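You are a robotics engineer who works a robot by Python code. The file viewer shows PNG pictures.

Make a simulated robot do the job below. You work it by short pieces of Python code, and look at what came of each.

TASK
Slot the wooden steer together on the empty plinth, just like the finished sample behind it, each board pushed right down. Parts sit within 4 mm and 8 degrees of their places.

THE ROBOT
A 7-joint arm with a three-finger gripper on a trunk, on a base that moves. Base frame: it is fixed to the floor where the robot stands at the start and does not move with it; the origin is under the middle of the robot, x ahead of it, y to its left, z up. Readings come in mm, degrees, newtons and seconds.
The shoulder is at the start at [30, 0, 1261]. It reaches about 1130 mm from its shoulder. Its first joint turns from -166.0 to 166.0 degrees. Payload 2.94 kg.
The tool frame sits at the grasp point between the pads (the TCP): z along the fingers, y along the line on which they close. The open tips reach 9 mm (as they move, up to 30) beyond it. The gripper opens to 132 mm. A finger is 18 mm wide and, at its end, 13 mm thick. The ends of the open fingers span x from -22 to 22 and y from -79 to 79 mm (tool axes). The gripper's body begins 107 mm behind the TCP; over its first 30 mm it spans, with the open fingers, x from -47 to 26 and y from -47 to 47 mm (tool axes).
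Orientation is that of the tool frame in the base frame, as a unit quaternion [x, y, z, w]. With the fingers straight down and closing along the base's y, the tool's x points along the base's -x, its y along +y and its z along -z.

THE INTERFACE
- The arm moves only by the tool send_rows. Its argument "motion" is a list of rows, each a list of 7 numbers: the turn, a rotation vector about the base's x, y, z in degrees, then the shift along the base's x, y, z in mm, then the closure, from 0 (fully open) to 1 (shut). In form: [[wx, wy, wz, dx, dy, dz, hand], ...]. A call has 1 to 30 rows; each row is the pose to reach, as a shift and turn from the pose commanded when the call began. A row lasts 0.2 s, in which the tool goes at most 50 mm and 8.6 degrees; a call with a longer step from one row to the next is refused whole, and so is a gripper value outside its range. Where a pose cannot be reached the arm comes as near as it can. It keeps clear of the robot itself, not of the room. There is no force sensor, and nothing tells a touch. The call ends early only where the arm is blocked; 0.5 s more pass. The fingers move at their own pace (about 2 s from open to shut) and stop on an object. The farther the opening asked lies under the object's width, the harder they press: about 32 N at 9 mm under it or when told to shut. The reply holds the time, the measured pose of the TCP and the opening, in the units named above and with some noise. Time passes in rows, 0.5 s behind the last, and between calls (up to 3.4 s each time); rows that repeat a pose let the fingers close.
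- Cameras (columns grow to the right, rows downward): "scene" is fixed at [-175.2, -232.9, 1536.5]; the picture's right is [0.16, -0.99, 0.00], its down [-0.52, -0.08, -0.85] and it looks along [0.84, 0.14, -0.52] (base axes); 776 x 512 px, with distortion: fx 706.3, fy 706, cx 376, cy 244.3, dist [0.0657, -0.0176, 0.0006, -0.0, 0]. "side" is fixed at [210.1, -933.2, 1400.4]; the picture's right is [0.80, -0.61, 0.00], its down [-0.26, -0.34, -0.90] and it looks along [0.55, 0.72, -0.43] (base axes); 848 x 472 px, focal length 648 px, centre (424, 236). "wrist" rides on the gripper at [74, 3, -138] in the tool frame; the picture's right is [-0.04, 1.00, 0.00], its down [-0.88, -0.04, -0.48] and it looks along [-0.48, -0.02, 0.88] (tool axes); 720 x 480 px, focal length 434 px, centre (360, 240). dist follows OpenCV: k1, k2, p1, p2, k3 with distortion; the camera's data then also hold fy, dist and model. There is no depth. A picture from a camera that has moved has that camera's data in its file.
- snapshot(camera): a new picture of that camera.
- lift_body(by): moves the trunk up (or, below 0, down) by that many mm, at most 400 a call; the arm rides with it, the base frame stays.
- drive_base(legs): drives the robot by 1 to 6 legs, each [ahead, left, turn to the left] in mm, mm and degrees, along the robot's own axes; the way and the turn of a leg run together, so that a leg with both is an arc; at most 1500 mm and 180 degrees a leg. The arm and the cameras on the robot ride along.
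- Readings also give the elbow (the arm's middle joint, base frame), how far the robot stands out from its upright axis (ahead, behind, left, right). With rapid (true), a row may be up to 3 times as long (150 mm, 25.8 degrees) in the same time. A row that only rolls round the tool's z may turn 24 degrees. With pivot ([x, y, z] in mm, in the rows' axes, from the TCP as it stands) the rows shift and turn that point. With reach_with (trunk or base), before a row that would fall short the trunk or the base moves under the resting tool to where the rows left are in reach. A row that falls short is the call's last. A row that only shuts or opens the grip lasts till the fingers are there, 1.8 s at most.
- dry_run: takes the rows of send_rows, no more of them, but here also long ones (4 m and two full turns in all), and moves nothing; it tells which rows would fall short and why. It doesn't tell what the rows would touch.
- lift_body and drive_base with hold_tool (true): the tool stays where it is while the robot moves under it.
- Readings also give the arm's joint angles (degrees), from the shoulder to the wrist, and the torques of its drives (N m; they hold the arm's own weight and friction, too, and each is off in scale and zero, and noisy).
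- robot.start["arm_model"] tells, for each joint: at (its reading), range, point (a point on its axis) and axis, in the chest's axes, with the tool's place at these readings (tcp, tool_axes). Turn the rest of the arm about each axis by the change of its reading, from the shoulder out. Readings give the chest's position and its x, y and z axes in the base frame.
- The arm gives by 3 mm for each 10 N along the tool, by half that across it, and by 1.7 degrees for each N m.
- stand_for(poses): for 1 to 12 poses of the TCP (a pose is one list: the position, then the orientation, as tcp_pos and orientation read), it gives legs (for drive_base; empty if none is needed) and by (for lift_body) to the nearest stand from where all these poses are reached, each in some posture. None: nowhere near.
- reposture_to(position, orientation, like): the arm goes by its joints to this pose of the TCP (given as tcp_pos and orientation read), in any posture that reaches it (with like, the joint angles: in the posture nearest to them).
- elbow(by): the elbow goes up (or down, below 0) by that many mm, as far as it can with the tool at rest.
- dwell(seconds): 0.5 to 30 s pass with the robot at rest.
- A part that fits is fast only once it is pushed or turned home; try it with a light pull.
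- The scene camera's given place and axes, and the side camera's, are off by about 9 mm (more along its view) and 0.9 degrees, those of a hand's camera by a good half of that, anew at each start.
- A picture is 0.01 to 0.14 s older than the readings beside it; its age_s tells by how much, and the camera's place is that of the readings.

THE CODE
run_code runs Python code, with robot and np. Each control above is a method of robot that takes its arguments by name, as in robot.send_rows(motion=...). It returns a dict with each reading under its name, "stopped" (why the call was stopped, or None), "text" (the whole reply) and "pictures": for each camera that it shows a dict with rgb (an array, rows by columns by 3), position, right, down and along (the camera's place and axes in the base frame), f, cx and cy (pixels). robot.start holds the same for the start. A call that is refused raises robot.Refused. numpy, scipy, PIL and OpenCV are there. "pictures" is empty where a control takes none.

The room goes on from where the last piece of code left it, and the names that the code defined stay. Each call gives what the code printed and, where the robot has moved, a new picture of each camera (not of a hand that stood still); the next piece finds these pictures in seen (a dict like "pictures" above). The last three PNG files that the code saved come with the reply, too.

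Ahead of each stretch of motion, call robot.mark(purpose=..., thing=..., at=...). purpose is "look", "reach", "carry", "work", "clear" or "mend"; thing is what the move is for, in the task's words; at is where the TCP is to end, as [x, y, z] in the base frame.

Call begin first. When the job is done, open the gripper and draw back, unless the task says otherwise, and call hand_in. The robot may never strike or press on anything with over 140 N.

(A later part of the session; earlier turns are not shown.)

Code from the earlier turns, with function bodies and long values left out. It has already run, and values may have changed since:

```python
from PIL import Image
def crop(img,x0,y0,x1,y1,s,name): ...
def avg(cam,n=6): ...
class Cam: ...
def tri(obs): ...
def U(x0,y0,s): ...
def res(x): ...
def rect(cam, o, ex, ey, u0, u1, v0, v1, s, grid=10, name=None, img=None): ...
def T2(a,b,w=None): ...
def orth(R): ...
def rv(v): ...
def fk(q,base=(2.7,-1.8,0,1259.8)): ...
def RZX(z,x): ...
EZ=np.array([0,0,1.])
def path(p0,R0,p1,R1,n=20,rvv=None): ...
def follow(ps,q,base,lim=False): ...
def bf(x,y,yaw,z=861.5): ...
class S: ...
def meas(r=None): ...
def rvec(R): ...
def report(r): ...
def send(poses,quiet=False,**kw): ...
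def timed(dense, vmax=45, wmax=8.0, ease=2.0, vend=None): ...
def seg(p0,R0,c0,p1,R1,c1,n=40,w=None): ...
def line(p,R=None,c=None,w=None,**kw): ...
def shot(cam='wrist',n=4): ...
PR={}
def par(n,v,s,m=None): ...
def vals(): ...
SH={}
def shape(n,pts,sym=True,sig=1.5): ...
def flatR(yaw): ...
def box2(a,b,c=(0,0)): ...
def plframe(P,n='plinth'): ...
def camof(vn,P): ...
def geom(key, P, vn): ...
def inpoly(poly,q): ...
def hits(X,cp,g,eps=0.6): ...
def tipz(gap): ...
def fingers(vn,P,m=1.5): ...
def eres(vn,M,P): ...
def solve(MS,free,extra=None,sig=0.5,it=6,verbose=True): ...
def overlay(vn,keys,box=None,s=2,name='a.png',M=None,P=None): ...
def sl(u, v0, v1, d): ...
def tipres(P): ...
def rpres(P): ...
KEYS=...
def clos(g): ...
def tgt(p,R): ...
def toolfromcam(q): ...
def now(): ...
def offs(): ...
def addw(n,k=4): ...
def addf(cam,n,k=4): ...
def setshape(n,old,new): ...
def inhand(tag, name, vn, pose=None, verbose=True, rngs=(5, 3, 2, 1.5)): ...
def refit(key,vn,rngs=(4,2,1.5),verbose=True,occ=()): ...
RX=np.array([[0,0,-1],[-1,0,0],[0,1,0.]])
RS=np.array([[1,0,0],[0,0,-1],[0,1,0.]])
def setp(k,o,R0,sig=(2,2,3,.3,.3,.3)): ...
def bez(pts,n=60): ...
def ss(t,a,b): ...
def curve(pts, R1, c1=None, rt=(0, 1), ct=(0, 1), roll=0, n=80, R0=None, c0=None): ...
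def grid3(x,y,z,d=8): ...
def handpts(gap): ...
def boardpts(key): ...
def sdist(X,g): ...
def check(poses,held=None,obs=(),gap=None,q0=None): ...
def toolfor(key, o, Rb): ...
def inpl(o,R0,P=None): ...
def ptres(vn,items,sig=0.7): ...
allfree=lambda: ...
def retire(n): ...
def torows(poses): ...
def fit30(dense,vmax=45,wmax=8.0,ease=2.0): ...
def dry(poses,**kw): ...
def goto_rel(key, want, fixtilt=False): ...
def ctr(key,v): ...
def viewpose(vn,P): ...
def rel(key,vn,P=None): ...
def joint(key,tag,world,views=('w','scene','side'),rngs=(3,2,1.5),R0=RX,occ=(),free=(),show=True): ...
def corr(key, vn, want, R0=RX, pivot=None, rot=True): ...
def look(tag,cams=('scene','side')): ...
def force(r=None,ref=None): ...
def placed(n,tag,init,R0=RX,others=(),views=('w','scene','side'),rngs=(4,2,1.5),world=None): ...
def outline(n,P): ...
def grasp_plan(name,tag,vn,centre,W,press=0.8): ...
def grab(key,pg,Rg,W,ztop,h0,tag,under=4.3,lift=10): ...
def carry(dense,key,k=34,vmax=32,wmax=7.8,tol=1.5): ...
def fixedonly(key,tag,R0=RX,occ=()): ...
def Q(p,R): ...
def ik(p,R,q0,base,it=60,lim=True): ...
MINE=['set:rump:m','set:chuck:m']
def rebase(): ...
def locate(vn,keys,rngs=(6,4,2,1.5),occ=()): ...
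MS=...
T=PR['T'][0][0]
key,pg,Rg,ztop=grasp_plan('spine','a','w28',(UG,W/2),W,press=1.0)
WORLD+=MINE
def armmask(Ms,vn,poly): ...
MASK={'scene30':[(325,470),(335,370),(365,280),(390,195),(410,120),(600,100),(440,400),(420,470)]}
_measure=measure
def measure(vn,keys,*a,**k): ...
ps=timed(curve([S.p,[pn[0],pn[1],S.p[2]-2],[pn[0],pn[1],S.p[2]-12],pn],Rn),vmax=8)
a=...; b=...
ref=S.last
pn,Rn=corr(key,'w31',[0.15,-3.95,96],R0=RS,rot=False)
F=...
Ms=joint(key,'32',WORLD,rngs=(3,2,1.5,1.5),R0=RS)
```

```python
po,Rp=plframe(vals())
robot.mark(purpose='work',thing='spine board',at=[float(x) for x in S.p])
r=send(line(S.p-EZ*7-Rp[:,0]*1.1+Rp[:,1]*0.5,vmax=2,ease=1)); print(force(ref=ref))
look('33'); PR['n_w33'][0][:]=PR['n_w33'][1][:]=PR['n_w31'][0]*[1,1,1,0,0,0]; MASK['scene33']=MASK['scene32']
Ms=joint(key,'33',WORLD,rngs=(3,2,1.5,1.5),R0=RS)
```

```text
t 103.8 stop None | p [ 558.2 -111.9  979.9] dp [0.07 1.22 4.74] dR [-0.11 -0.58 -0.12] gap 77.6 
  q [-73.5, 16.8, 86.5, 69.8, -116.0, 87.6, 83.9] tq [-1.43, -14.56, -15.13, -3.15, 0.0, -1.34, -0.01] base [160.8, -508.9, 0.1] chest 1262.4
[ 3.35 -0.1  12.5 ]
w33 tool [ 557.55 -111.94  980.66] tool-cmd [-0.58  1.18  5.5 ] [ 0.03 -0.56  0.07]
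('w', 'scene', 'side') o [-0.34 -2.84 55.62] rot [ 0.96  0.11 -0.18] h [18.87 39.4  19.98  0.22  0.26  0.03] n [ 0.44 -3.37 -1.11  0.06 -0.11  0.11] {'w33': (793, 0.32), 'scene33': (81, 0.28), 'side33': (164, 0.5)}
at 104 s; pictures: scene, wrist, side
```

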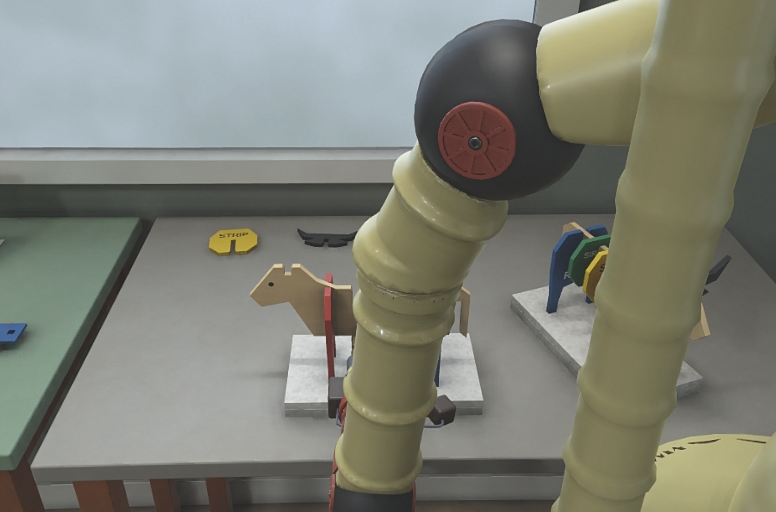

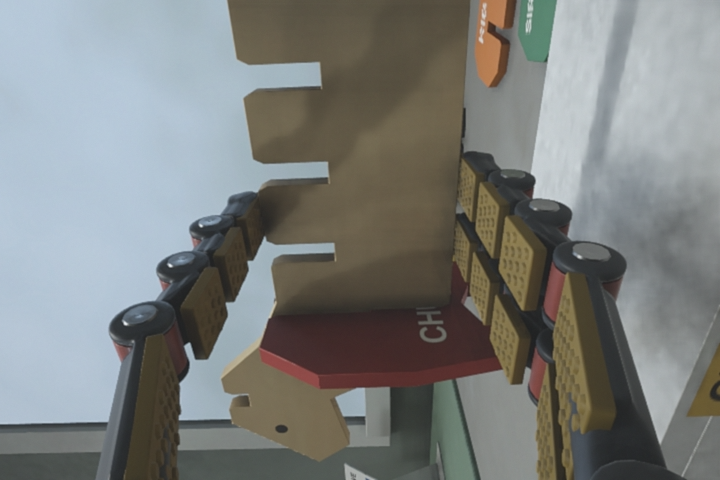

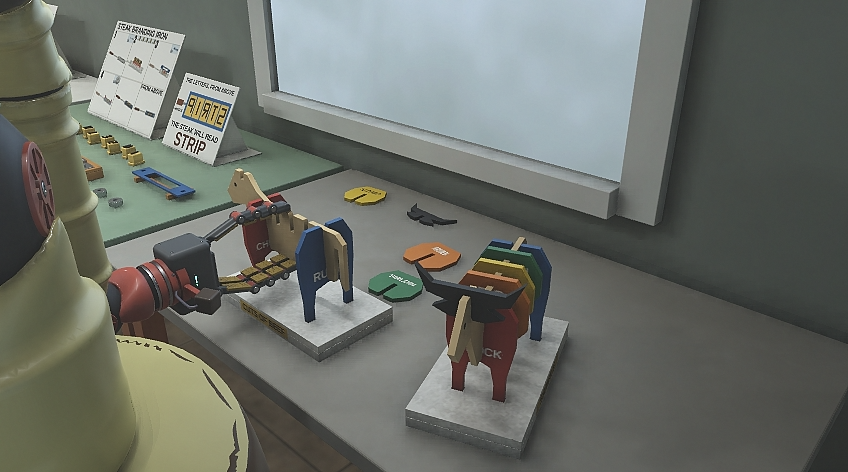

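```python
p1=S.p+EZ*3.8
robot.mark(purpose='clear',thing='spine board',at=[float(x) for x in p1-Rp[:,1]*25])
r=send([(S.p+EZ*2,S.R,S.c),(p1,S.R,S.c),(p1,S.R,clos(96))]); look('34'); MASK['scene34']=MASK['scene32']; PR['n_w34'][0][:]=PR['n_w34'][1][:]=PR['n_w31'][0]*[1,1,1,0,0,0]
Ms=placed('spine','34',[0,-3.9,56.3],R0=RS,world=WORLD); MINE.append('set:spine:m')
def above(n,vc,h=58):
    o,eu,ev=bf(*PR['p_'+n][0]); p=o+ev*vc; p[2]=PR['zt'][0][0]+h; return p,ev
RIBW={n:2*PR['s_'+n][0][SH[n][0][1]] for n in ['rib','sirloin','strip']}
RIBC={n:(PR['s_'+n][0][SH[n][1][1]]+PR['s_'+n][0][SH[n][1][2]])/2 for n in RIBW}
for n in RIBW: print(n,RIBW[n],RIBC[n],np.round(outline(n,vals()),1)[:7].tolist())
pg,ev=above('sirloin',RIBC['sirloin']); Rg=RZX([0,0,-1],ev); S.off=np.array([1.5,-2.5,1]); pgc=pg-S.off; v=Rp[:,1]
d1=curve([S.p,S.p-v*45,S.p-v*35+EZ*60,S.p-v*30+EZ*140],S.R,n=20)
d2=curve([d1[-1][0],d1[-1][0]+EZ*70,pgc+[-40,20,330],pgc+EZ*160,pgc],Rg,clos(RIBW['sirloin']+14),rt=(0,0.75),roll=0,n=60)
ps,rap=fit30(d1+d2[1:],vmax=40,wmax=7); qs=check(ps,None,MINE+['flat:rib']); print(rap,qs[::3].round().tolist()); dry(ps)
```

```text
t 105.1 stop None | p [ 558.4 -112.   980.3] dp [0.27 1.12 1.34] dR [-0.1  -0.06 -0.06] gap 95.4 
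  q [-73.6, 16.1, 86.5, 70.4, -115.8, 87.1, 83.9] tq [-0.41, -21.07, -20.88, -4.69, 0.11, 1.72, -0.12] base [160.8, -508.9, 0.1] chest 1261.3
w34 tool [ 560.33 -112.76  980.75] tool-cmd [2.21 0.36 1.79] [-0.07 -0.13 -0.08]
spine [-1.68 -3.28 56.33  0.21  0.04  0.15] sd [0.09 0.14 0.05 0.12 0.03 0.04] {'w34': (620, 0.22), 'scene34': (79, 0.24), 'side34': (163, 0.3)}
rib 92.11477288437271 -6.835021285791392 [[-30.0, 38.4], [-46.1, 12.5], [-46.1, -26.2], [-28.1, -47.6], [-6.4, -47.6], [-3.9, -44.0], [-3.9, 0.0]]
sirloin 88.31883463984477 -1.5315806165807668 [[-28.6, 38.6], [-44.2, 12.4], [-44.2, -15.4], [-25.8, -37.3], [-6.4, -37.3], [-4.4, -33.0], [-4.4, 0.0]]
strip 86.9463439403368 -4.221245541091919 [[-27.8, 38.6], [-43.5, 12.2], [-43.5, -20.6], [-25.0, -42.1], [-6.4, -42.1], [-4.7, -39.0], [-4.7, 0.0]]
28 rows; close: {('hand', 'pl:plinth'): (28.4, 0), ('hand', 'set:chuck:m'): (20.6, 0), ('hand', 'set:spine:m'): (10.6, 0)}
 q end [ -31.96   31.72   42.97   65.25 -179.81  -40.18   18.08] 
 margin [ 85.78  64.58  18.88  26.3  -15.83  24.92  81.42] err 0.0 max step [ 4.54  6.52  7.21  8.88  6.36 10.32  5.89]
False [[-75.0, 23.0, 76.0, 79.0, -115.0, 89.0, 88.0], [-78.0, 17.0, 59.0, 102.0, -112.0, 89.0, 88.0], [-71.0, 0.0, 52.0, 116.0, -124.0, 76.0, 74.0], [-58.0, -13.0, 50.0, 121.0, -141.0, 49.0, 58.0], [-46.0, -19.0, 49.0, 115.0, -153.0, 19.0, 46.0], [-38.0, -18.0, 52.0, 100.0, -164.0, -10.0, 38.0], [-35.0, -7.0, 48.0, 87.0, -170.0, -32.0, 29.0], [-34.0, 10.0, 43.0, 72.0, -178.0, -51.0, 22.0], [-32.0, 23.0, 44.0, 66.0, -180.0, -47.0, 18.0], [-32.0, 32.0, 43.0, 65.0, -180.0, -40.0, 18.0]]
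would fall short: row 19, 20, 21, 22, 23, 24, 25, 26, 27, 28 (row 19: joint 5 at its end (1 is at the shoulder); short by 9.0 mm and 5.0 degrees; another posture of the arm reaches the last pose; with reach_with the robot looks for a place from which the rows are in reach)
at 105 s; pictures: scene, wrist, side
```

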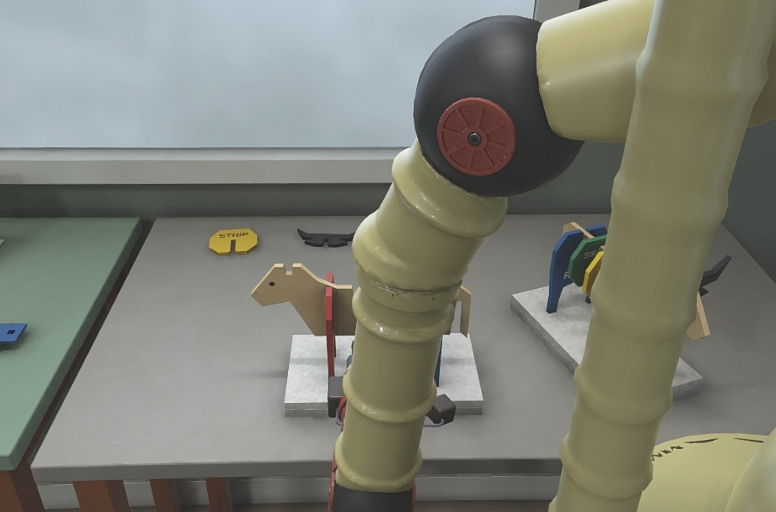

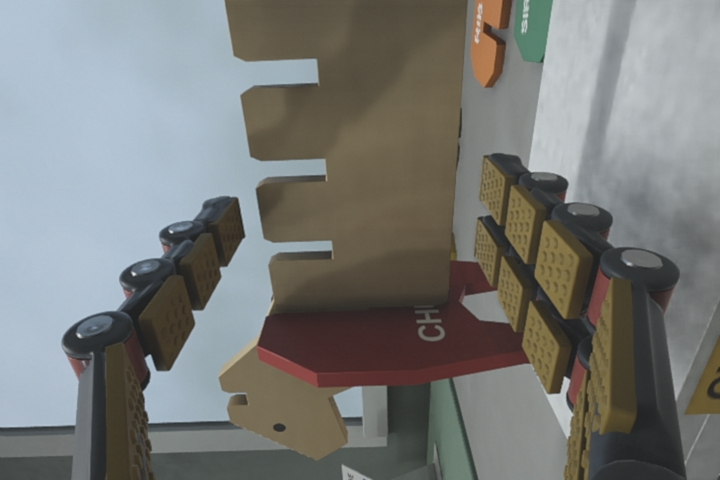

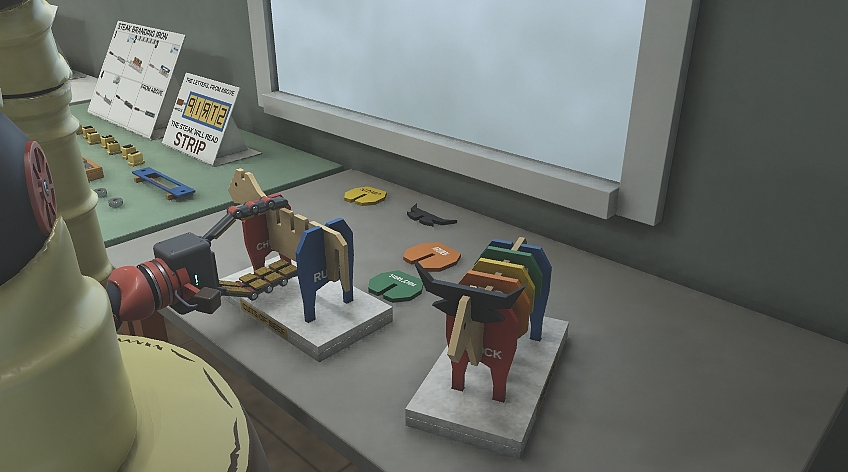

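```python
d1=curve([S.p,S.p-v*45,S.p-v*35+EZ*60,S.p-v*30+EZ*140],S.R,n=20)
for roll in [-94,-115]:
    d2=curve([d1[-1][0],d1[-1][0]+EZ*60,pgc+[0,20,330],pgc+EZ*170,pgc],Rg,clos(RIBW['sirloin']+14),rt=(0,0.8),roll=roll,n=60)
    ps,rap=fit30(d1+d2[1:],vmax=40,wmax=7); qs=check(ps,None,MINE+['flat:rib']); print(rap,qs[::3].round().tolist()); dry(ps)
```

```text
29 rows; close: {('hand', 'pl:plinth'): (28.4, 0), ('hand', 'set:chuck:m'): (20.6, 0), ('hand', 'set:spine:m'): (10.4, 0)}
 q end [ -31.96   31.83   42.73   65.42    0.21   40.14 -161.93] 
 margin [85.78 74.53 18.89 33.4  48.89 24.91 10.07] err 0.0 max step [ 2.95  5.44  7.2   8.81 14.42  6.99 20.59]
False [[-75.0, 23.0, 76.0, 79.0, -115.0, 89.0, 88.0], [-78.0, 17.0, 59.0, 102.0, -112.0, 89.0, 88.0], [-73.0, 3.0, 51.0, 113.0, -114.0, 75.0, 68.0], [-65.0, -7.0, 48.0, 113.0, -111.0, 54.0, 40.0], [-57.0, -9.0, 44.0, 109.0, -98.0, 36.0, 4.0], [-49.0, -4.0, 36.0, 105.0, -66.0, 25.0, -47.0], [-42.0, 2.0, 34.0, 95.0, -26.0, 30.0, -106.0], [-36.0, 9.0, 40.0, 79.0, -6.0, 44.0, -142.0], [-32.0, 21.0, 42.0, 68.0, 0.0, 50.0, -161.0], [-32.0, 31.0, 43.0, 65.0, 0.0, 41.0, -162.0]]
every row is in reach
29 rows; close: {('hand', 'pl:plinth'): (28.4, 0), ('hand', 'set:chuck:m'): (20.6, 0), ('hand', 'set:spine:m'): (10.6, 0)}
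 q end [ -31.96   31.82   42.77   65.38    0.21   40.15 -161.93] 
 margin [85.78 76.25 18.88 34.7  48.91 24.92 10.07] err 0.0 max step [ 2.96  5.    7.21  8.89 11.6   6.45 17.91]
False [[-75.0, 23.0, 76.0, 79.0, -115.0, 89.0, 88.0], [-78.0, 17.0, 59.0, 102.0, -112.0, 89.0, 88.0], [-74.0, 3.0, 50.0, 112.0, -112.0, 75.0, 67.0], [-66.0, -5.0, 47.0, 111.0, -106.0, 56.0, 36.0], [-59.0, -8.0, 44.0, 107.0, -91.0, 40.0, -1.0], [-51.0, -4.0, 39.0, 101.0, -63.0, 31.0, -49.0], [-43.0, 1.0, 37.0, 92.0, -30.0, 34.0, -101.0], [-37.0, 9.0, 40.0, 78.0, -9.0, 45.0, -139.0], [-32.0, 21.0, 42.0, 67.0, 0.0, 50.0, -161.0], [-32.0, 31.0, 43.0, 65.0, 0.0, 41.0, -162.0]]
every row is in reach
at 105 s; pictures: scene, wrist, side
```

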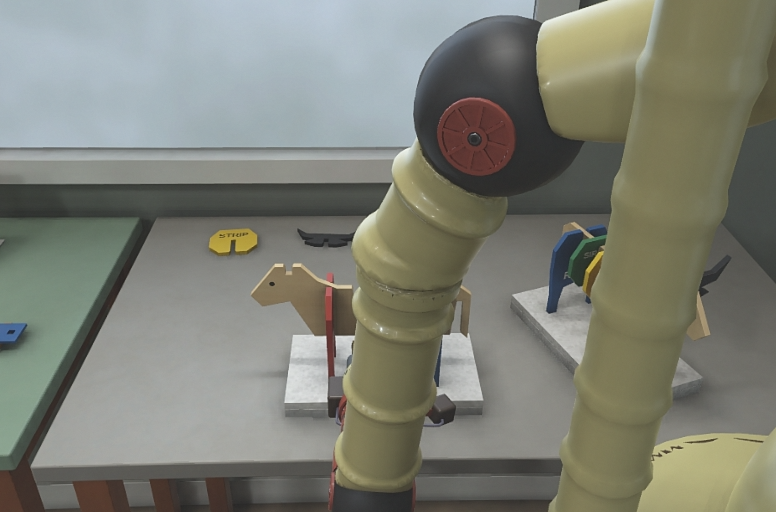

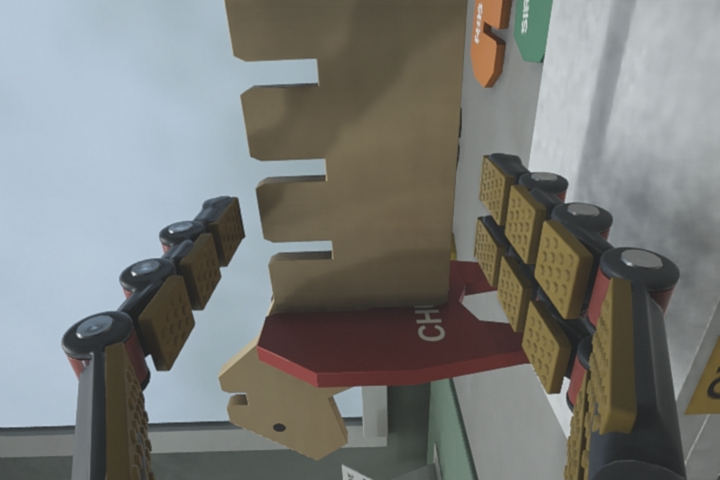

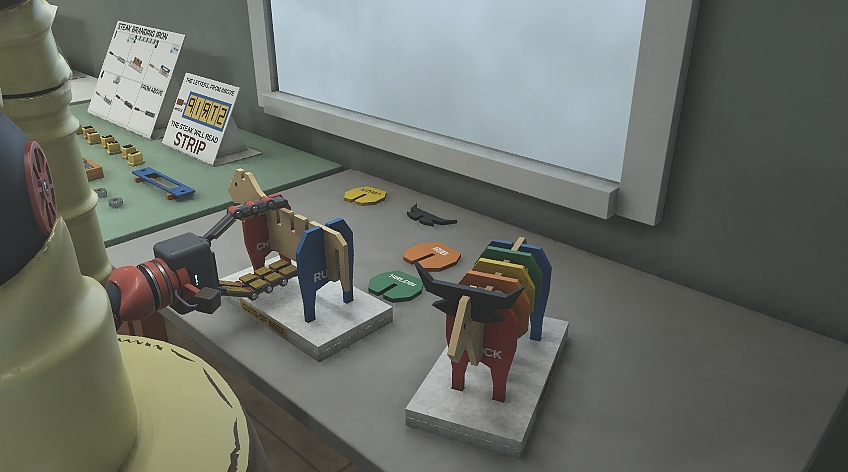

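```python
ps=[(S.p-v*7,S.R,S.c)]+ps; print(ps[1][0]-S.p,ps[2][0]-S.p,len(ps))
robot.mark(purpose='reach',thing='sirloin board',at=[float(pg[0]),float(pg[1]),885.])
r=send(ps); look('35')
PR['n_w35'][0][:]=PR['n_w35'][1][:]=[2,-2.5,0,0,0,0]
KEYS['w35']=['flat:sirloin','pl:plinth']; M=locate('w35',KEYS['w35'],rngs=(6,4,2,1.5),occ=MINE)
def survey(tag,views=('scene','side')):
    for g in (2.5,1.5):
        Ms={v+tag:measure(v+tag,MINE,rng=g,occ=['pl:plinth']) for v in views}; sd=solve(Ms,['a_'+k[4:] for k in MINE],verbose=False)
    for k in MINE: print(k,PR['a_'+k[4:]][0],sd['a_'+k[4:]][:3])
    return Ms
Ms=survey('35')
overlay('w35',KEYS['w35']+MINE,None,2,'a.png',M);
```

```text
[-9.85 -1.72  1.31] [-29.62  -5.18  21.81] 30
t 111.8 stop None | p [ 732.8 -168.4  915.5] dp [ 0.   -2.57 -0.28] dR [0.19 0.37 0.18] gap 102.5 
  q [-31.9, 43.9, 14.6, 87.1, 0.5, 34.4, -162.3] tq [-0.86, -32.55, -26.99, -9.56, 0.25, 0.06, 0.01] base [160.8, -508.9, 0.1] chest 1261.2
w35 tool [ 732.39 -168.95  914.62] tool-cmd [-0.41 -3.12 -1.17] [0.26 0.3  0.05]
w35 [ 2.48 -1.58  0.48  0.03  0.03  0.13] 340 0.25
set:rump:m [ 66.11  -0.47 -11.74  -0.11   0.23   0.21] [0.16 0.24 0.26]
set:chuck:m [-73.97  -0.89 -12.1   -0.32  -0.21   0.11] [0.18 0.37 0.35]
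set:spine:m [ 0.13 -3.51 56.34  0.36 -0.02 -0.1 ] [0.09 0.15 0.1 ]
at 112 s; pictures: scene, wrist, side, a.png
```

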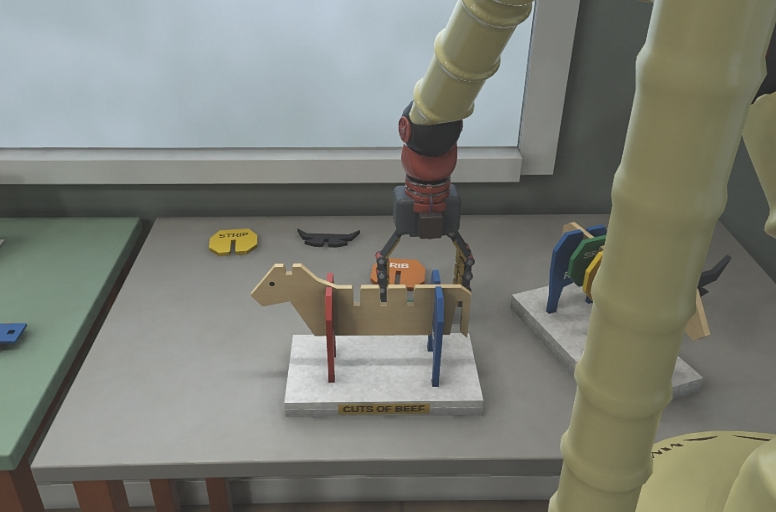

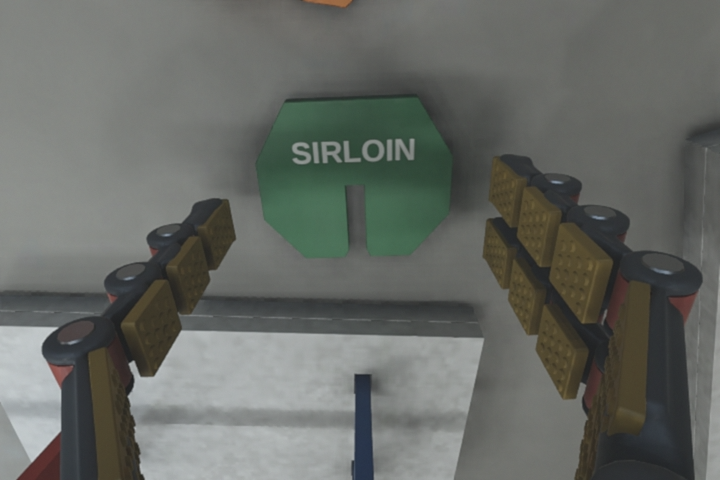

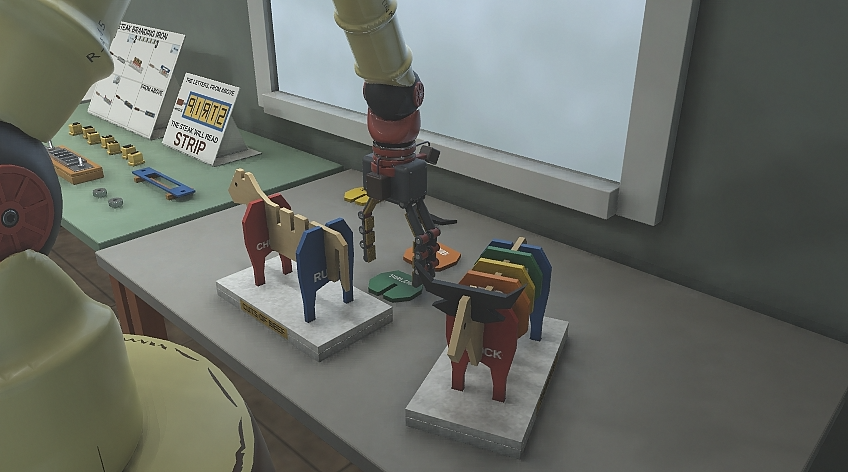

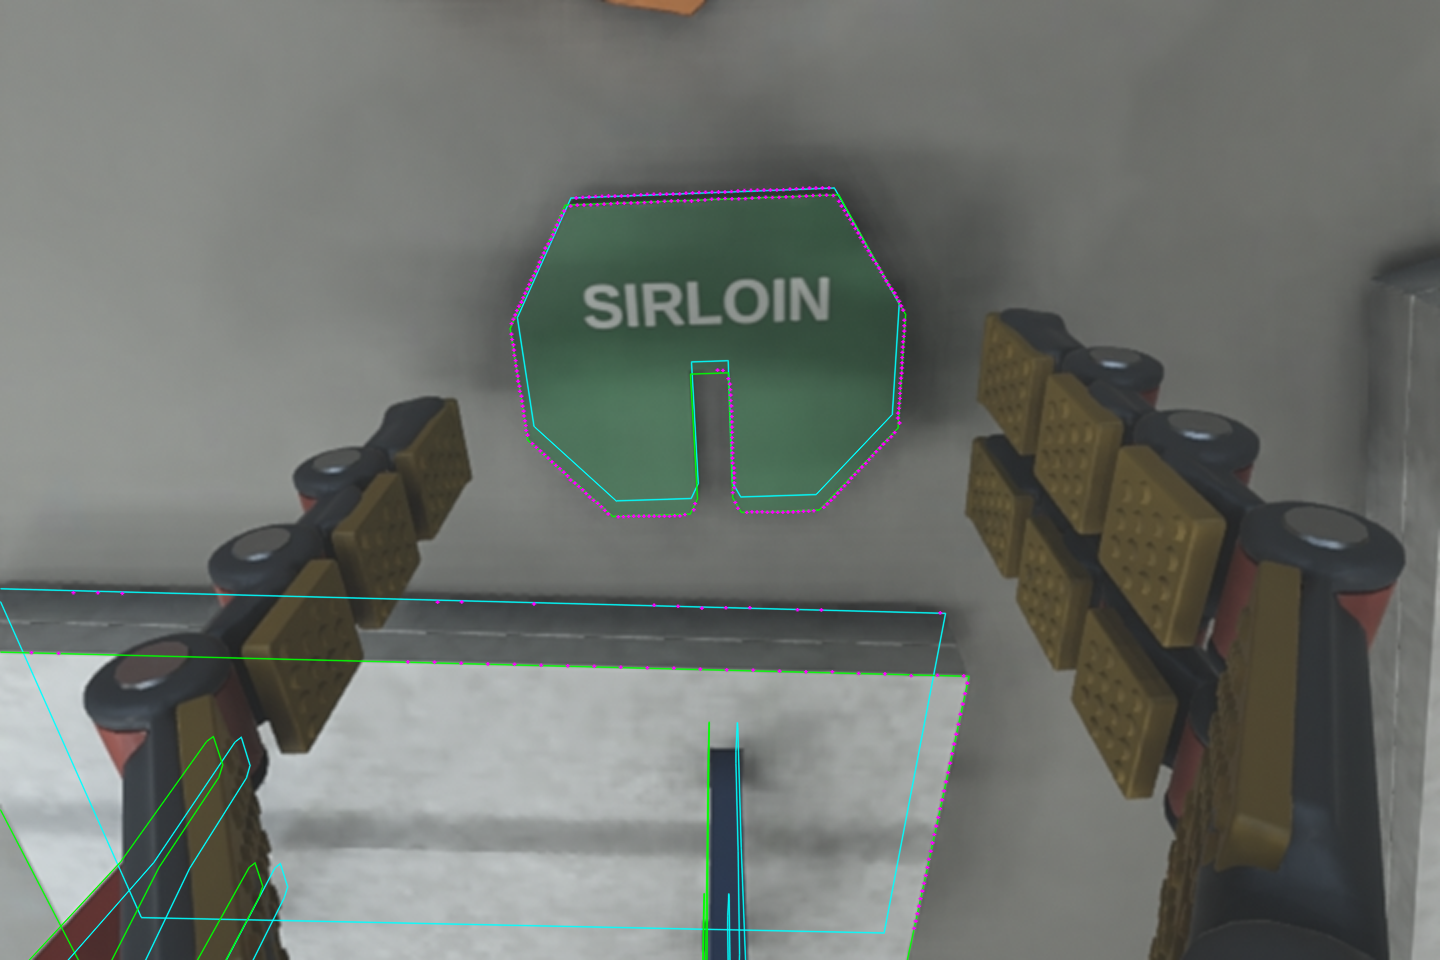

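```python
def reshape(n,vn,extra=()):
    old=[k for k in KEYS if any(x.split(':')[1]==n for x in KEYS[k])]
    for g in (2,1.5):
        Ms={k:{kk:m for kk,m in MS[k].items() if kk.split(':')[1]==n} for k in old if k in MS and k!=vn}
        Ms[vn]=measure(vn,KEYS[vn],rng=g,occ=MINE); solve(Ms,['s_'+n,'p_'+n,'n_'+vn,'a_%s:s'%n],verbose=False)
    MS[vn]=Ms[vn]; print(n,PR['p_'+n][0],PR['n_'+vn][0],np.round(outline(n,vals()),1)[:9].tolist(),np.median(np.abs(eres(vn,Ms[vn],vals()))))
    if n in RIBW:
        RIBW[n]=2*PR['s_'+n][0][SH[n][0][1]]; RIBC[n]=(PR['s_'+n][0][SH[n][1][1]]+PR['s_'+n][0][SH[n][1][2]])/2
reshape('sirloin','w35'); n='sirloin'; W=RIBW[n]
key,pg,Rg,ztop=grasp_plan(n,'a','w35',(0,RIBC[n]),W,press=1.0); print(W,pg,ztop)
check(line(pg,Rg),None,MINE)
grab(key,pg,Rg,W,ztop,(-RIBC[n],0),'36',under=4.8)
```

```text
sirloin [ 736.66 -167.89   13.85] [ 2.85 -1.91  0.59  0.21  0.25 -0.04] [[-28.0, 37.9], [-44.1, 12.1], [-44.1, -16.3], [-26.2, -38.4], [-5.8, -38.4], [-4.8, -33.5], [-4.8, 0.0], [4.8, 0.0], [4.8, -33.5]] 0.13346223084546702
hand:sirloin:a w35 [ 2.47 -2.11 48.48 -1.05  0.53 -0.09] sd [0.03 0.03 0.1  0.15 0.14 0.07] n 307 res 0.13
centre in tool [ 0.37 -2.1  48.5 ] (by the table plane [ 0.35 -2.05 48.59] )
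88.21171259442026 [ 732.65 -163.7   884.14] 17.85495781266816
2 rows; close: {('hand', 'table'): (3.8, 1)}
 q end [ -32.14   40.32   31.41   72.92    0.23   35.47 -161.87] 
 margin [131.86  76.37  51.03  68.88 163.77  79.53  10.08] err 0.0 max step [0.09 1.31 6.37 5.2  0.   0.13 0.04]
t 114.1 stop None | p [ 732.4 -163.6  885.5] dp [-0.25  0.1   1.36] dR [-0.13  0.1   0.1 ] gap 87.9 
  q [-32.3, 46.5, 15.4, 85.5, 0.1, 32.3, -161.5] tq [-0.88, -33.74, -26.34, -8.95, 0.37, -0.04, -0.08] base [160.8, -508.9, 0.1] chest 1261.2
t 115.1 stop None | p [ 732.  -163.4  896. ] dp [-0.65  0.3   1.86] dR [-0.14  0.21  0.1 ] gap 87.9 
  q [-32.4, 45.6, 15.3, 86.0, 0.0, 33.0, -161.4] tq [-0.58, -33.25, -26.84, -9.58, 0.38, 0.02, -0.08] base [160.8, -508.9, 0.1] chest 1261.2
w36 tool [ 731.37 -164.31  894.83] tool-cmd [-1.28 -0.61  0.69] [-0.    0.1  -0.02]
hand:sirloin:a w36 [ 1.83 -0.26 18.74 -0.49  0.54 -0.22] sd [0.04 0.03 0.11 0.11 0.14 0.06] n 255 res 0.16
at 115 s; pictures: scene, wrist, side
```

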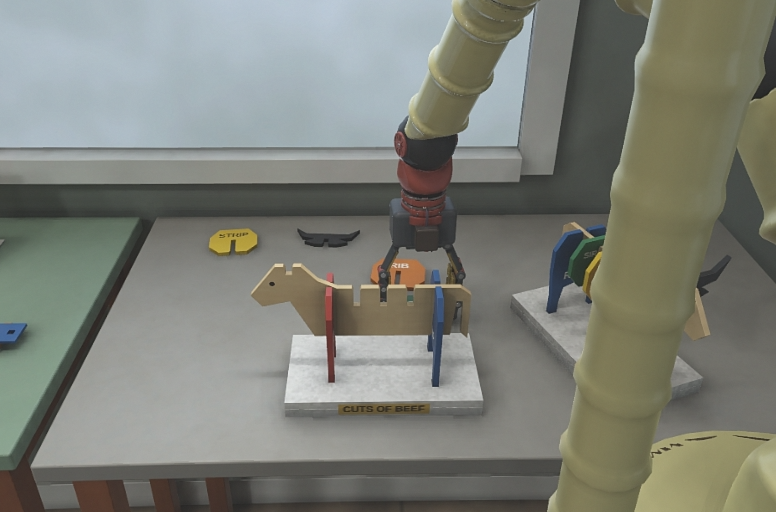

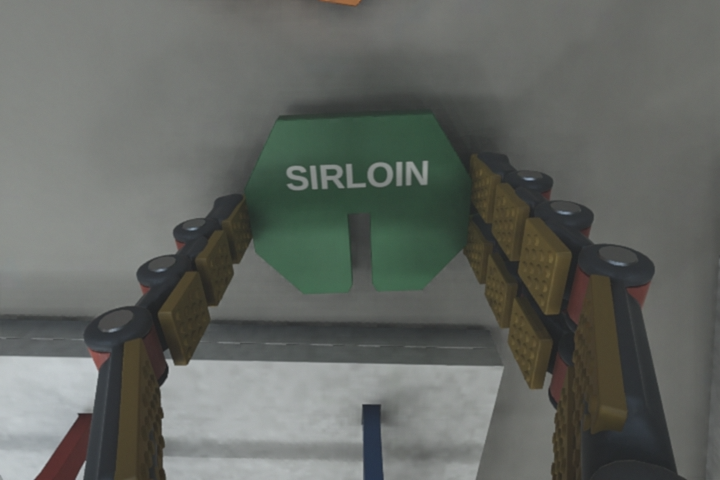

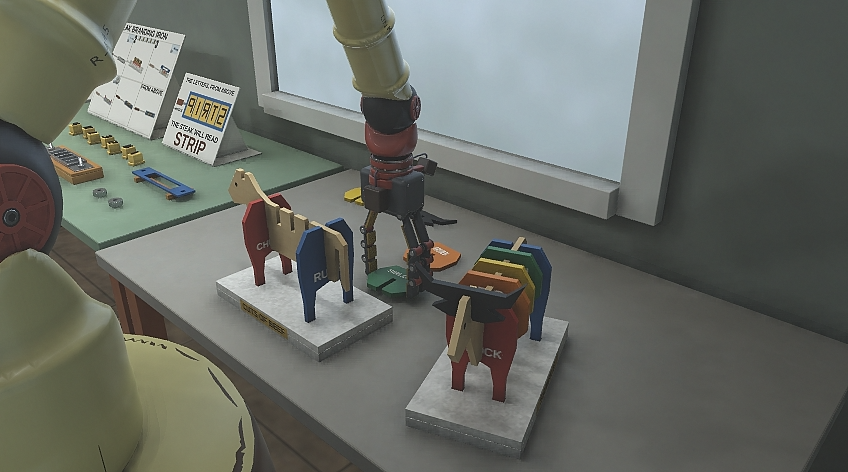

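```python
def onspine(u,w):
    # plinth-frame origin for a cross board whose slot top is at spine coordinates (u,w), with the spine's measured pose
    h=PR['a_spine:m'][0]; R=rv(h[3:])@RS; return h[:3]+R@[u,w,-T/2]+[-T/2,0,0]
HS=(-121.9,100.7); print(onspine(*HS))
pt,Rt=toolfor(key,*inpl(onspine(HS[0],112.5+38.4+10),RX)); print(pt)
b=(90,20); base=(b[0],b[1],0,1259); sh=np.array([b[0]-160.8,b[1]+508.9,0])
pl=S.p+[25,0,115]
dense=curve([pl+sh,pl+sh+[-20,-80,90],pt+[-10,120,50],pt+[0,0,30],pt],Rt,rt=(0.0,0.9))
qs,es=follow([(p,R) for p,R,c in dense[::4]]+path(pt,Rt,pt-EZ*62,Rt,3),S.last['joint angles'],base); print(qs[::4].round().tolist(),qs[-1],es.max())
for nm,p,R,q0 in [('Hdn',pt-EZ*62,Rt@rv([0,0,180]),qs[-1]+[0,0,0,0,0,0,180]),('Hdn hi',pt,Rt@rv([0,0,180]),qs[-1]+[0,0,0,0,0,0,180]),
    ('rib',np.array([845,-120,885.]),RZX([0,0,-1],bf(*PR['p_rib'][0])[2]),[0,50,30,40,0,60,160]),('strip',np.array([903,196,885.]),RZX([0,0,-1],-bf(*PR['p_strip'][0])[2]),[0,50,30,40,0,60,0]),
    ('horns',np.array([939,27,885.]),RZX([0,0,-1],[0,1,0]),[0,50,30,40,0,60,90]),('top',inpl([-122,0,230],RX)[0],RZX([0,0,-1],-Rp[:,1]),[0,10,30,90,0,60,0])]:
    q,e=ik(p,R,q0,base,lim=False); print(nm,q,round(e,2))
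check([(pl+sh*t,S.R,S.c) for t in np.linspace(0,1,25)],key,MINE+['flat:rib'],W);
```

```text
[-125.73   -0.01  157.03]
[ 558.63   12.07 1100.35]
[[-31.0, 35.0, 22.0, 77.0, 0.0, 46.0, -163.0], [-31.0, 10.0, 43.0, 80.0, -17.0, 44.0, -142.0], [-39.0, -5.0, 54.0, 89.0, -53.0, 53.0, -86.0], [-42.0, 3.0, 56.0, 91.0, -67.0, 79.0, -44.0], [-36.0, 17.0, 54.0, 89.0, -67.0, 95.0, -21.0], [-33.0, 23.0, 52.0, 90.0, -68.0, 95.0, -15.0]] [-32.91  31.71  51.24  85.7  -67.77  93.71 -10.42] 7.354438007057375e-05
Hdn [-32.91  32.09  50.59  86.16 -67.76  93.64 169.75] 0.0
Hdn hi [-32.9   23.83  49.6   91.11 -68.09  95.26 165.75] 0.0
rib [ 11.07  49.76  35.07  45.03   0.03  50.32 165.7 ] 0.0
strip [-12.48  64.16  24.31  31.66   0.1   60.03  -3.38] 0.0
horns [-0.33 69.43 20.26 26.92  0.06 63.55 90.31] 0.0
top [  4.16  -7.87  41.19 101.98   0.06  44.86 -14.12] 0.0
25 rows; close: {}
 q end [ -60.15   85.01   -8.36   21.64    0.15   81.49 -133.7 ] 
 margin [103.85  29.85  15.97  15.47 163.82  30.54   9.01] err 141.63 max step [ 1.74 15.23 19.34  6.67  0.    5.81  1.74]
at 115 s; pictures: none, as the robot has not moved
```

```python
robot.mark(purpose='carry',thing='sirloin board',at=[float(x) for x in pt-EZ*60])
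r=send(timed(curve([S.p,S.p+EZ*60,pl],S.R),vmax=30,ease=2))
r=robot.drive_base(legs=[[float(sh[0]),float(sh[1]),0.]]); S.last=r; print(r['text'])
rebase(); addw('w37'); M=refit(key,'w37')
S.off=np.array([0,-1,1.]); ptc=pt-S.off
dense=curve([S.p,S.p+[-20,-80,90],ptc+[-10,120,50],ptc+[0,0,30],ptc],Rt,rt=(0.0,0.9))
ps=timed(dense,vmax=32,wmax=7.5,ease=3); check(ps,key,MINE,W); dry(ps)
```

```text
t 116.8 stop None | p [ 757.1 -164.2 1010. ] dp [-0.55 -0.5   0.86] dR [-0.14  0.21  0.1 ] gap 87.9 
  q [-31.2, 38.5, 11.3, 85.6, 0.1, 44.4, -162.6] tq [-0.76, -32.5, -28.33, -11.71, 0.26, 0.03, 0.01] base [160.8, -508.9, 0.1] chest 1261.1
clock: 120.7
tcp_pos: [681.1, 370.1, 1012.4]
orientation: [0.992, 0.123, -0.001, -0.001]
finger_gap: 87.9
joint angles: [-31.1, 38.5, 11.3, 85.6, 0.1, 44.4, -162.8]
joint torques: [-1.41, -32.22, -28.09, -11.39, 0.24, 0.05, -0.02]
elbow: [401.7, 199.5, 1552.6]
trunk travel left (down, up): [-326.0, 214.0]
robot x, y, heading: [87.4, 21.7, 0.6]
stands out: [694.0, 283.0, 408.0, 270.0]
chest position: [93.1, 26.2, 1260.4]
chest axes: [[1.0, 0.0074, -0.0054], [-0.0074, 1.0, -0.0032], [0.0054, 0.0032, 1.0]]
w37 tool [ 682.27  370.21 1012.46] tool-cmd [0.89 0.05 0.83] [ 0.05  0.02 -0.  ]
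hand:sirloin:a w37 [ 1.89 -0.14 18.54 -0.1   0.81 -0.12] sd [0.03 0.03 0.11 0.11 0.14 0.06] n 279 res 0.21
22 rows; close: {('held', 'set:spine:m'): (9.3, 21)}
 q end [-32.02  22.64  52.37  88.73 -68.42  95.48 -15.02] 
 margin [122.71  79.67  39.49  54.6   95.58  18.66   8.76] err 0.0 max step [ 2.46  6.53  7.24  3.17  8.68  4.76 12.08]
every row is in reach
at 121 s; pictures: scene, wrist, side
```

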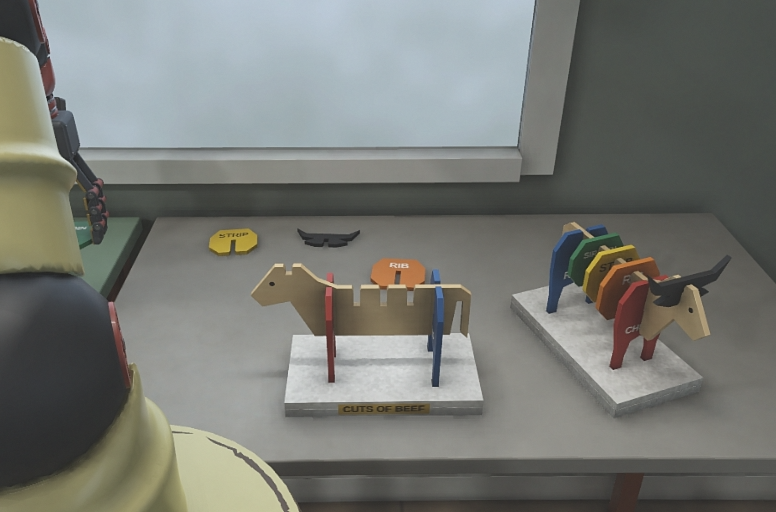

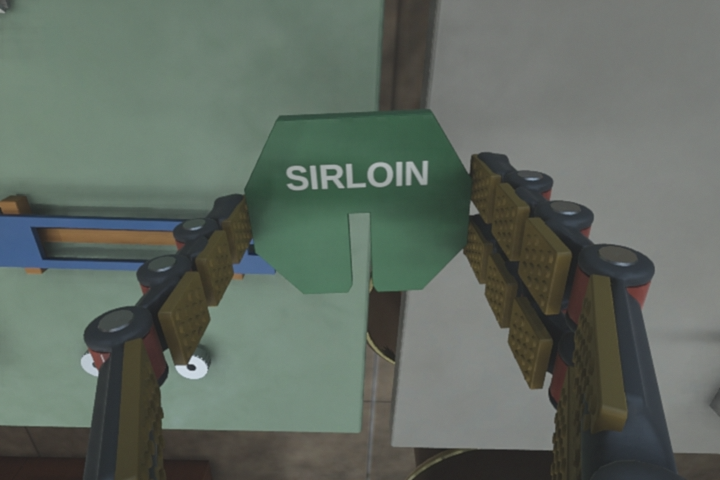

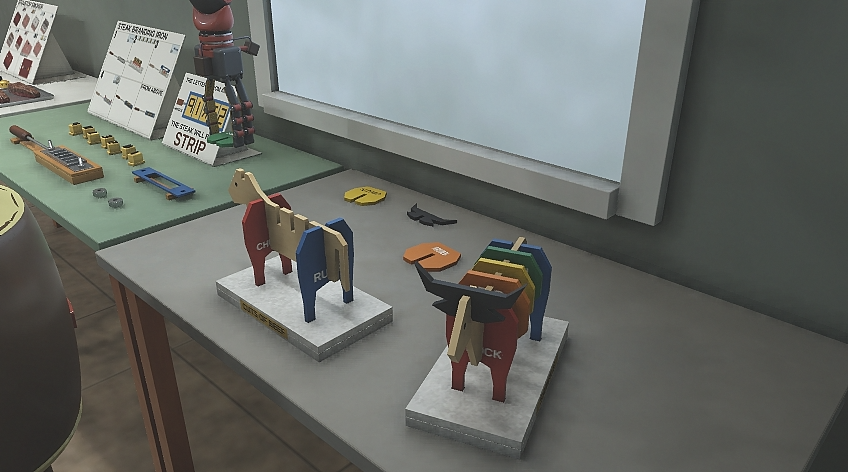

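```python
r=send(ps); look('38'); PR['n_w38'][0][:]=PR['n_w38'][1][:]=0
WORLD=['pl:plinth','pl:sample','set:spine:s','set:horns:s','flat:rib']+MINE
overlay('w38',[key]+WORLD,None,2,'a.png');
```

```text
t 125.6 stop None | p [ 558.    13.5 1099.4] dp [-0.63  0.43  0.05] dR [-0.06  0.23 -0.25] gap 87.9 
  q [-32.4, 29.4, 39.6, 98.3, -67.7, 94.3, -11.4] tq [-0.31, -24.49, -20.7, -4.01, -0.11, 1.76, -0.13] base [87.5, 21.4, 0.6] chest 1260.0
w38 tool [ 558.26   13.82 1099.79] tool-cmd [-0.37  0.75  0.45] [-0.09  0.27 -0.29]
at 126 s; pictures: scene, wrist, side, a.png
```

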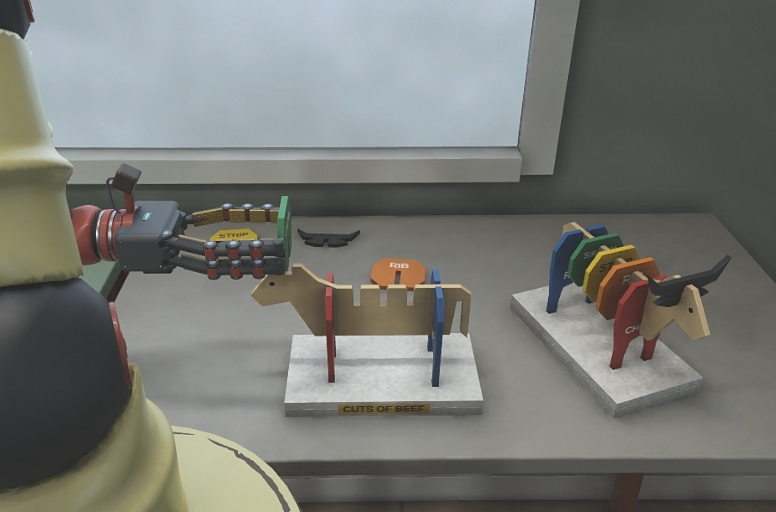

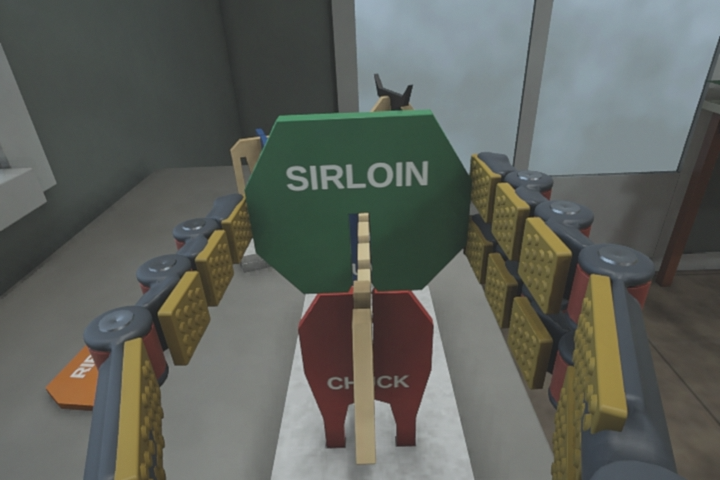

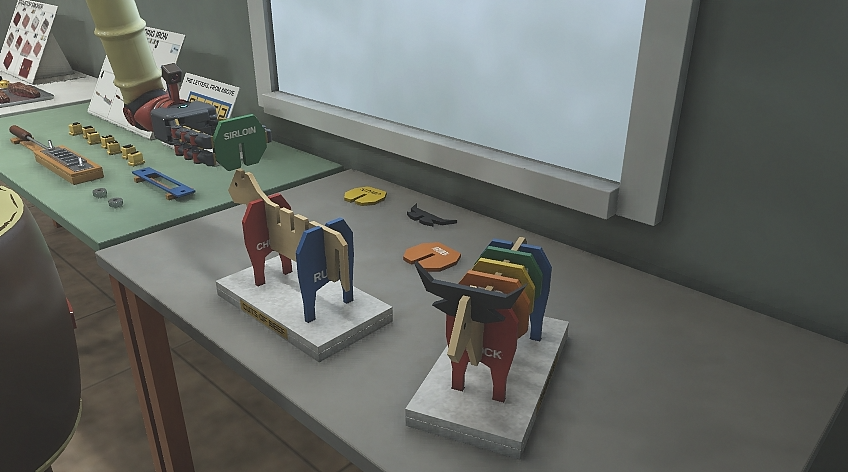

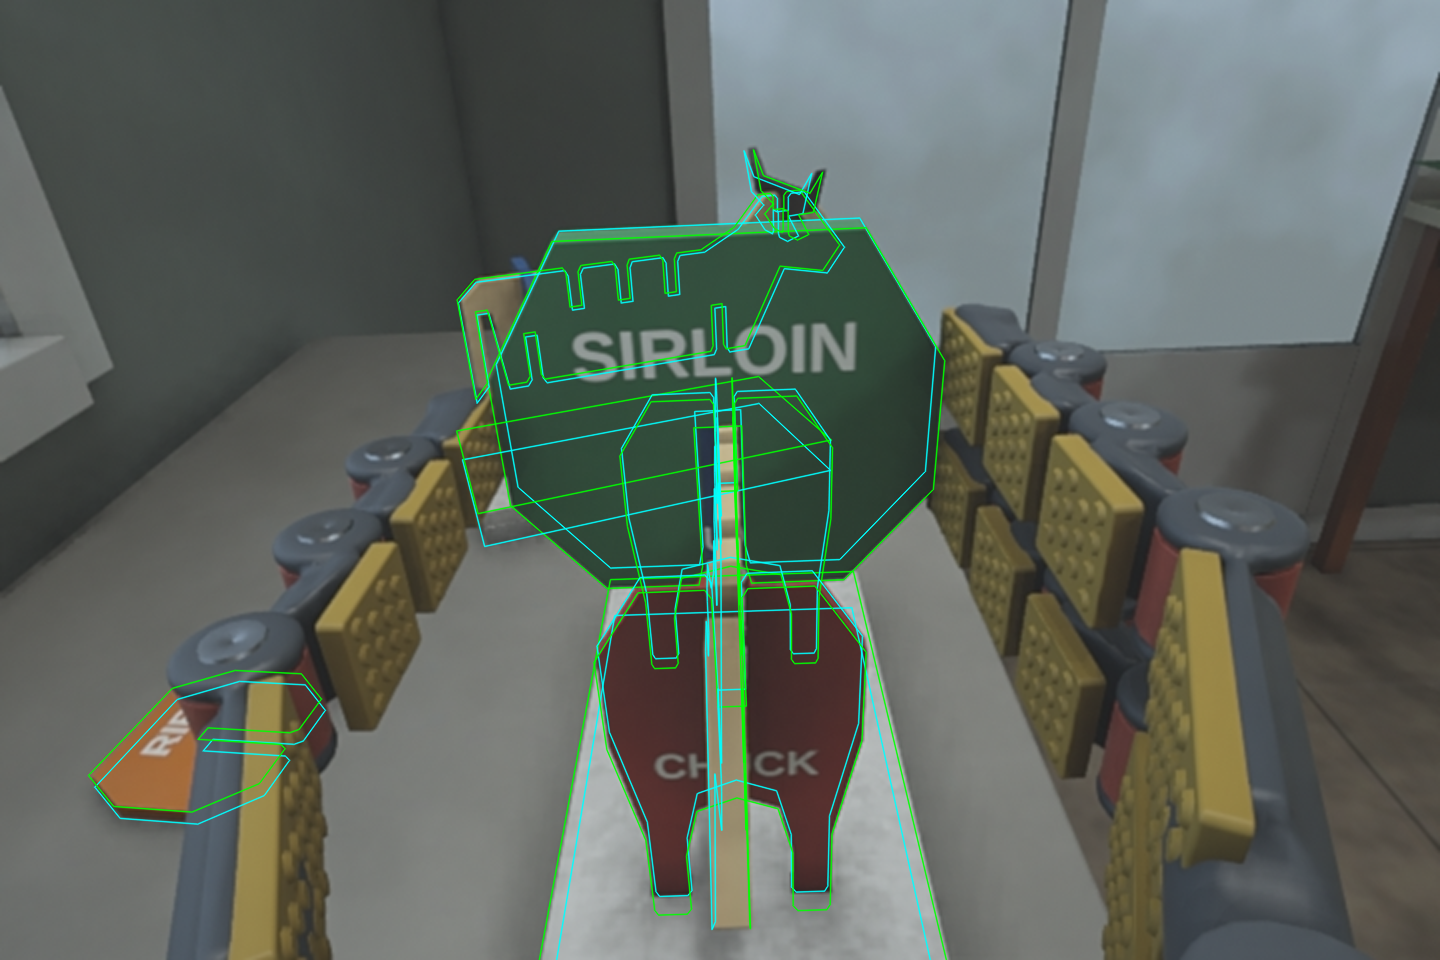

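```python
Ms=survey('38')
WORLD=['pl:plinth','set:spine:s','set:horns:s','flat:rib']+MINE
Ms=joint(key,'38',WORLD,rngs=(3,2,1.5,1.5)); a=fixedonly(key,'38',occ=MINE); print('want',onspine(*HS))
o,_=rel(key,'w38'); bias=(o[0]-a[0])*0.6
want=onspine(HS[0],112.5+3)+[bias,0,0]
pn,Rn=corr(key,'w38',want,rot=False); print(pn-S.p)
ref=S.last
r=send(timed(curve([S.p,[pn[0],pn[1],S.p[2]-1],[pn[0],pn[1],S.p[2]-4],[pn[0],pn[1],S.p[2]-8],pn],Rn),vmax=6,ease=2)); print(force(ref=ref))
look('39'); PR['n_w39'][0][:]=PR['n_w39'][1][:]=PR['n_w38'][0]*[1,1,1,0,0,0]
Ms=joint(key,'39',WORLD,rngs=(3,2,1.5,1.5)); a=fixedonly(key,'39',occ=MINE)
a=overlay('scene39',[key,'set:spine:m'],(245,215,335,315),7,None); b=overlay('w39',[],(290,170,430,345),4,None)
Image.fromarray(np.hstack([a,b])).save('a.png')
```

```text
set:rump:m [ 66.09  -0.57 -11.76  -0.18   0.26   0.14] [0.16 0.26 0.26]
set:chuck:m [-74.02  -0.82 -12.1   -0.29  -0.18   0.15] [0.18 0.37 0.35]
set:spine:m [ 0.12 -3.45 56.32  0.39 -0.01 -0.09] [0.09 0.15 0.1 ]
('w', 'scene', 'side') o [-127.24   -0.69  216.25] rot [-0.05  0.01  0.48] h [ 1.39  0.04 19.45  0.03  0.56 -0.05] n [-0.01  0.42  0.03  0.08 -0.05  0.25] {'w38': (791, 0.29), 'scene38': (69, 0.28), 'side38': (31, 0.2)}
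fixed cams only [-127.21   -0.75  215.95   -0.      0.1     0.18] [0.1  0.22 0.24 0.28 0.19 0.17]
want [-125.72   -0.02  157.03]
[  0.81  -1.38 -44.42]
t 127.9 stop None | p [ 560.    13.6 1054.3] dp [ 0.56  1.91 -0.62] dR [-0.11  0.17 -0.31] gap 87.9 
  q [-32.2, 34.8, 40.8, 94.6, -67.7, 93.1, -8.8] tq [-0.38, -25.8, -20.81, -3.83, 0.02, 1.88, -0.16] base [87.5, 21.4, 0.6] chest 1260.0
[ 0.56 -0.39 -0.58]
w39 tool [ 560.27   12.64 1055.13] tool-cmd [0.83 0.95 0.2 ] [-0.14  0.25 -0.3 ]
('w', 'scene', 'side') o [-126.11    0.19  171.39] rot [0.14 0.17 0.63] h [ 1.38  0.06 19.57  0.13  0.26  0.05] n [-0.98  0.75 -0.2   0.02 -0.14  0.31] {'w39': (701, 0.24), 'scene39': (57, 0.19), 'side39': (25, 0.36)}
fixed cams only [-126.15    0.59  171.92    0.16    0.59    0.28] [0.13 0.25 0.28 0.29 0.23 0.17]
at 128 s; pictures: scene, wrist, side, a.png
```

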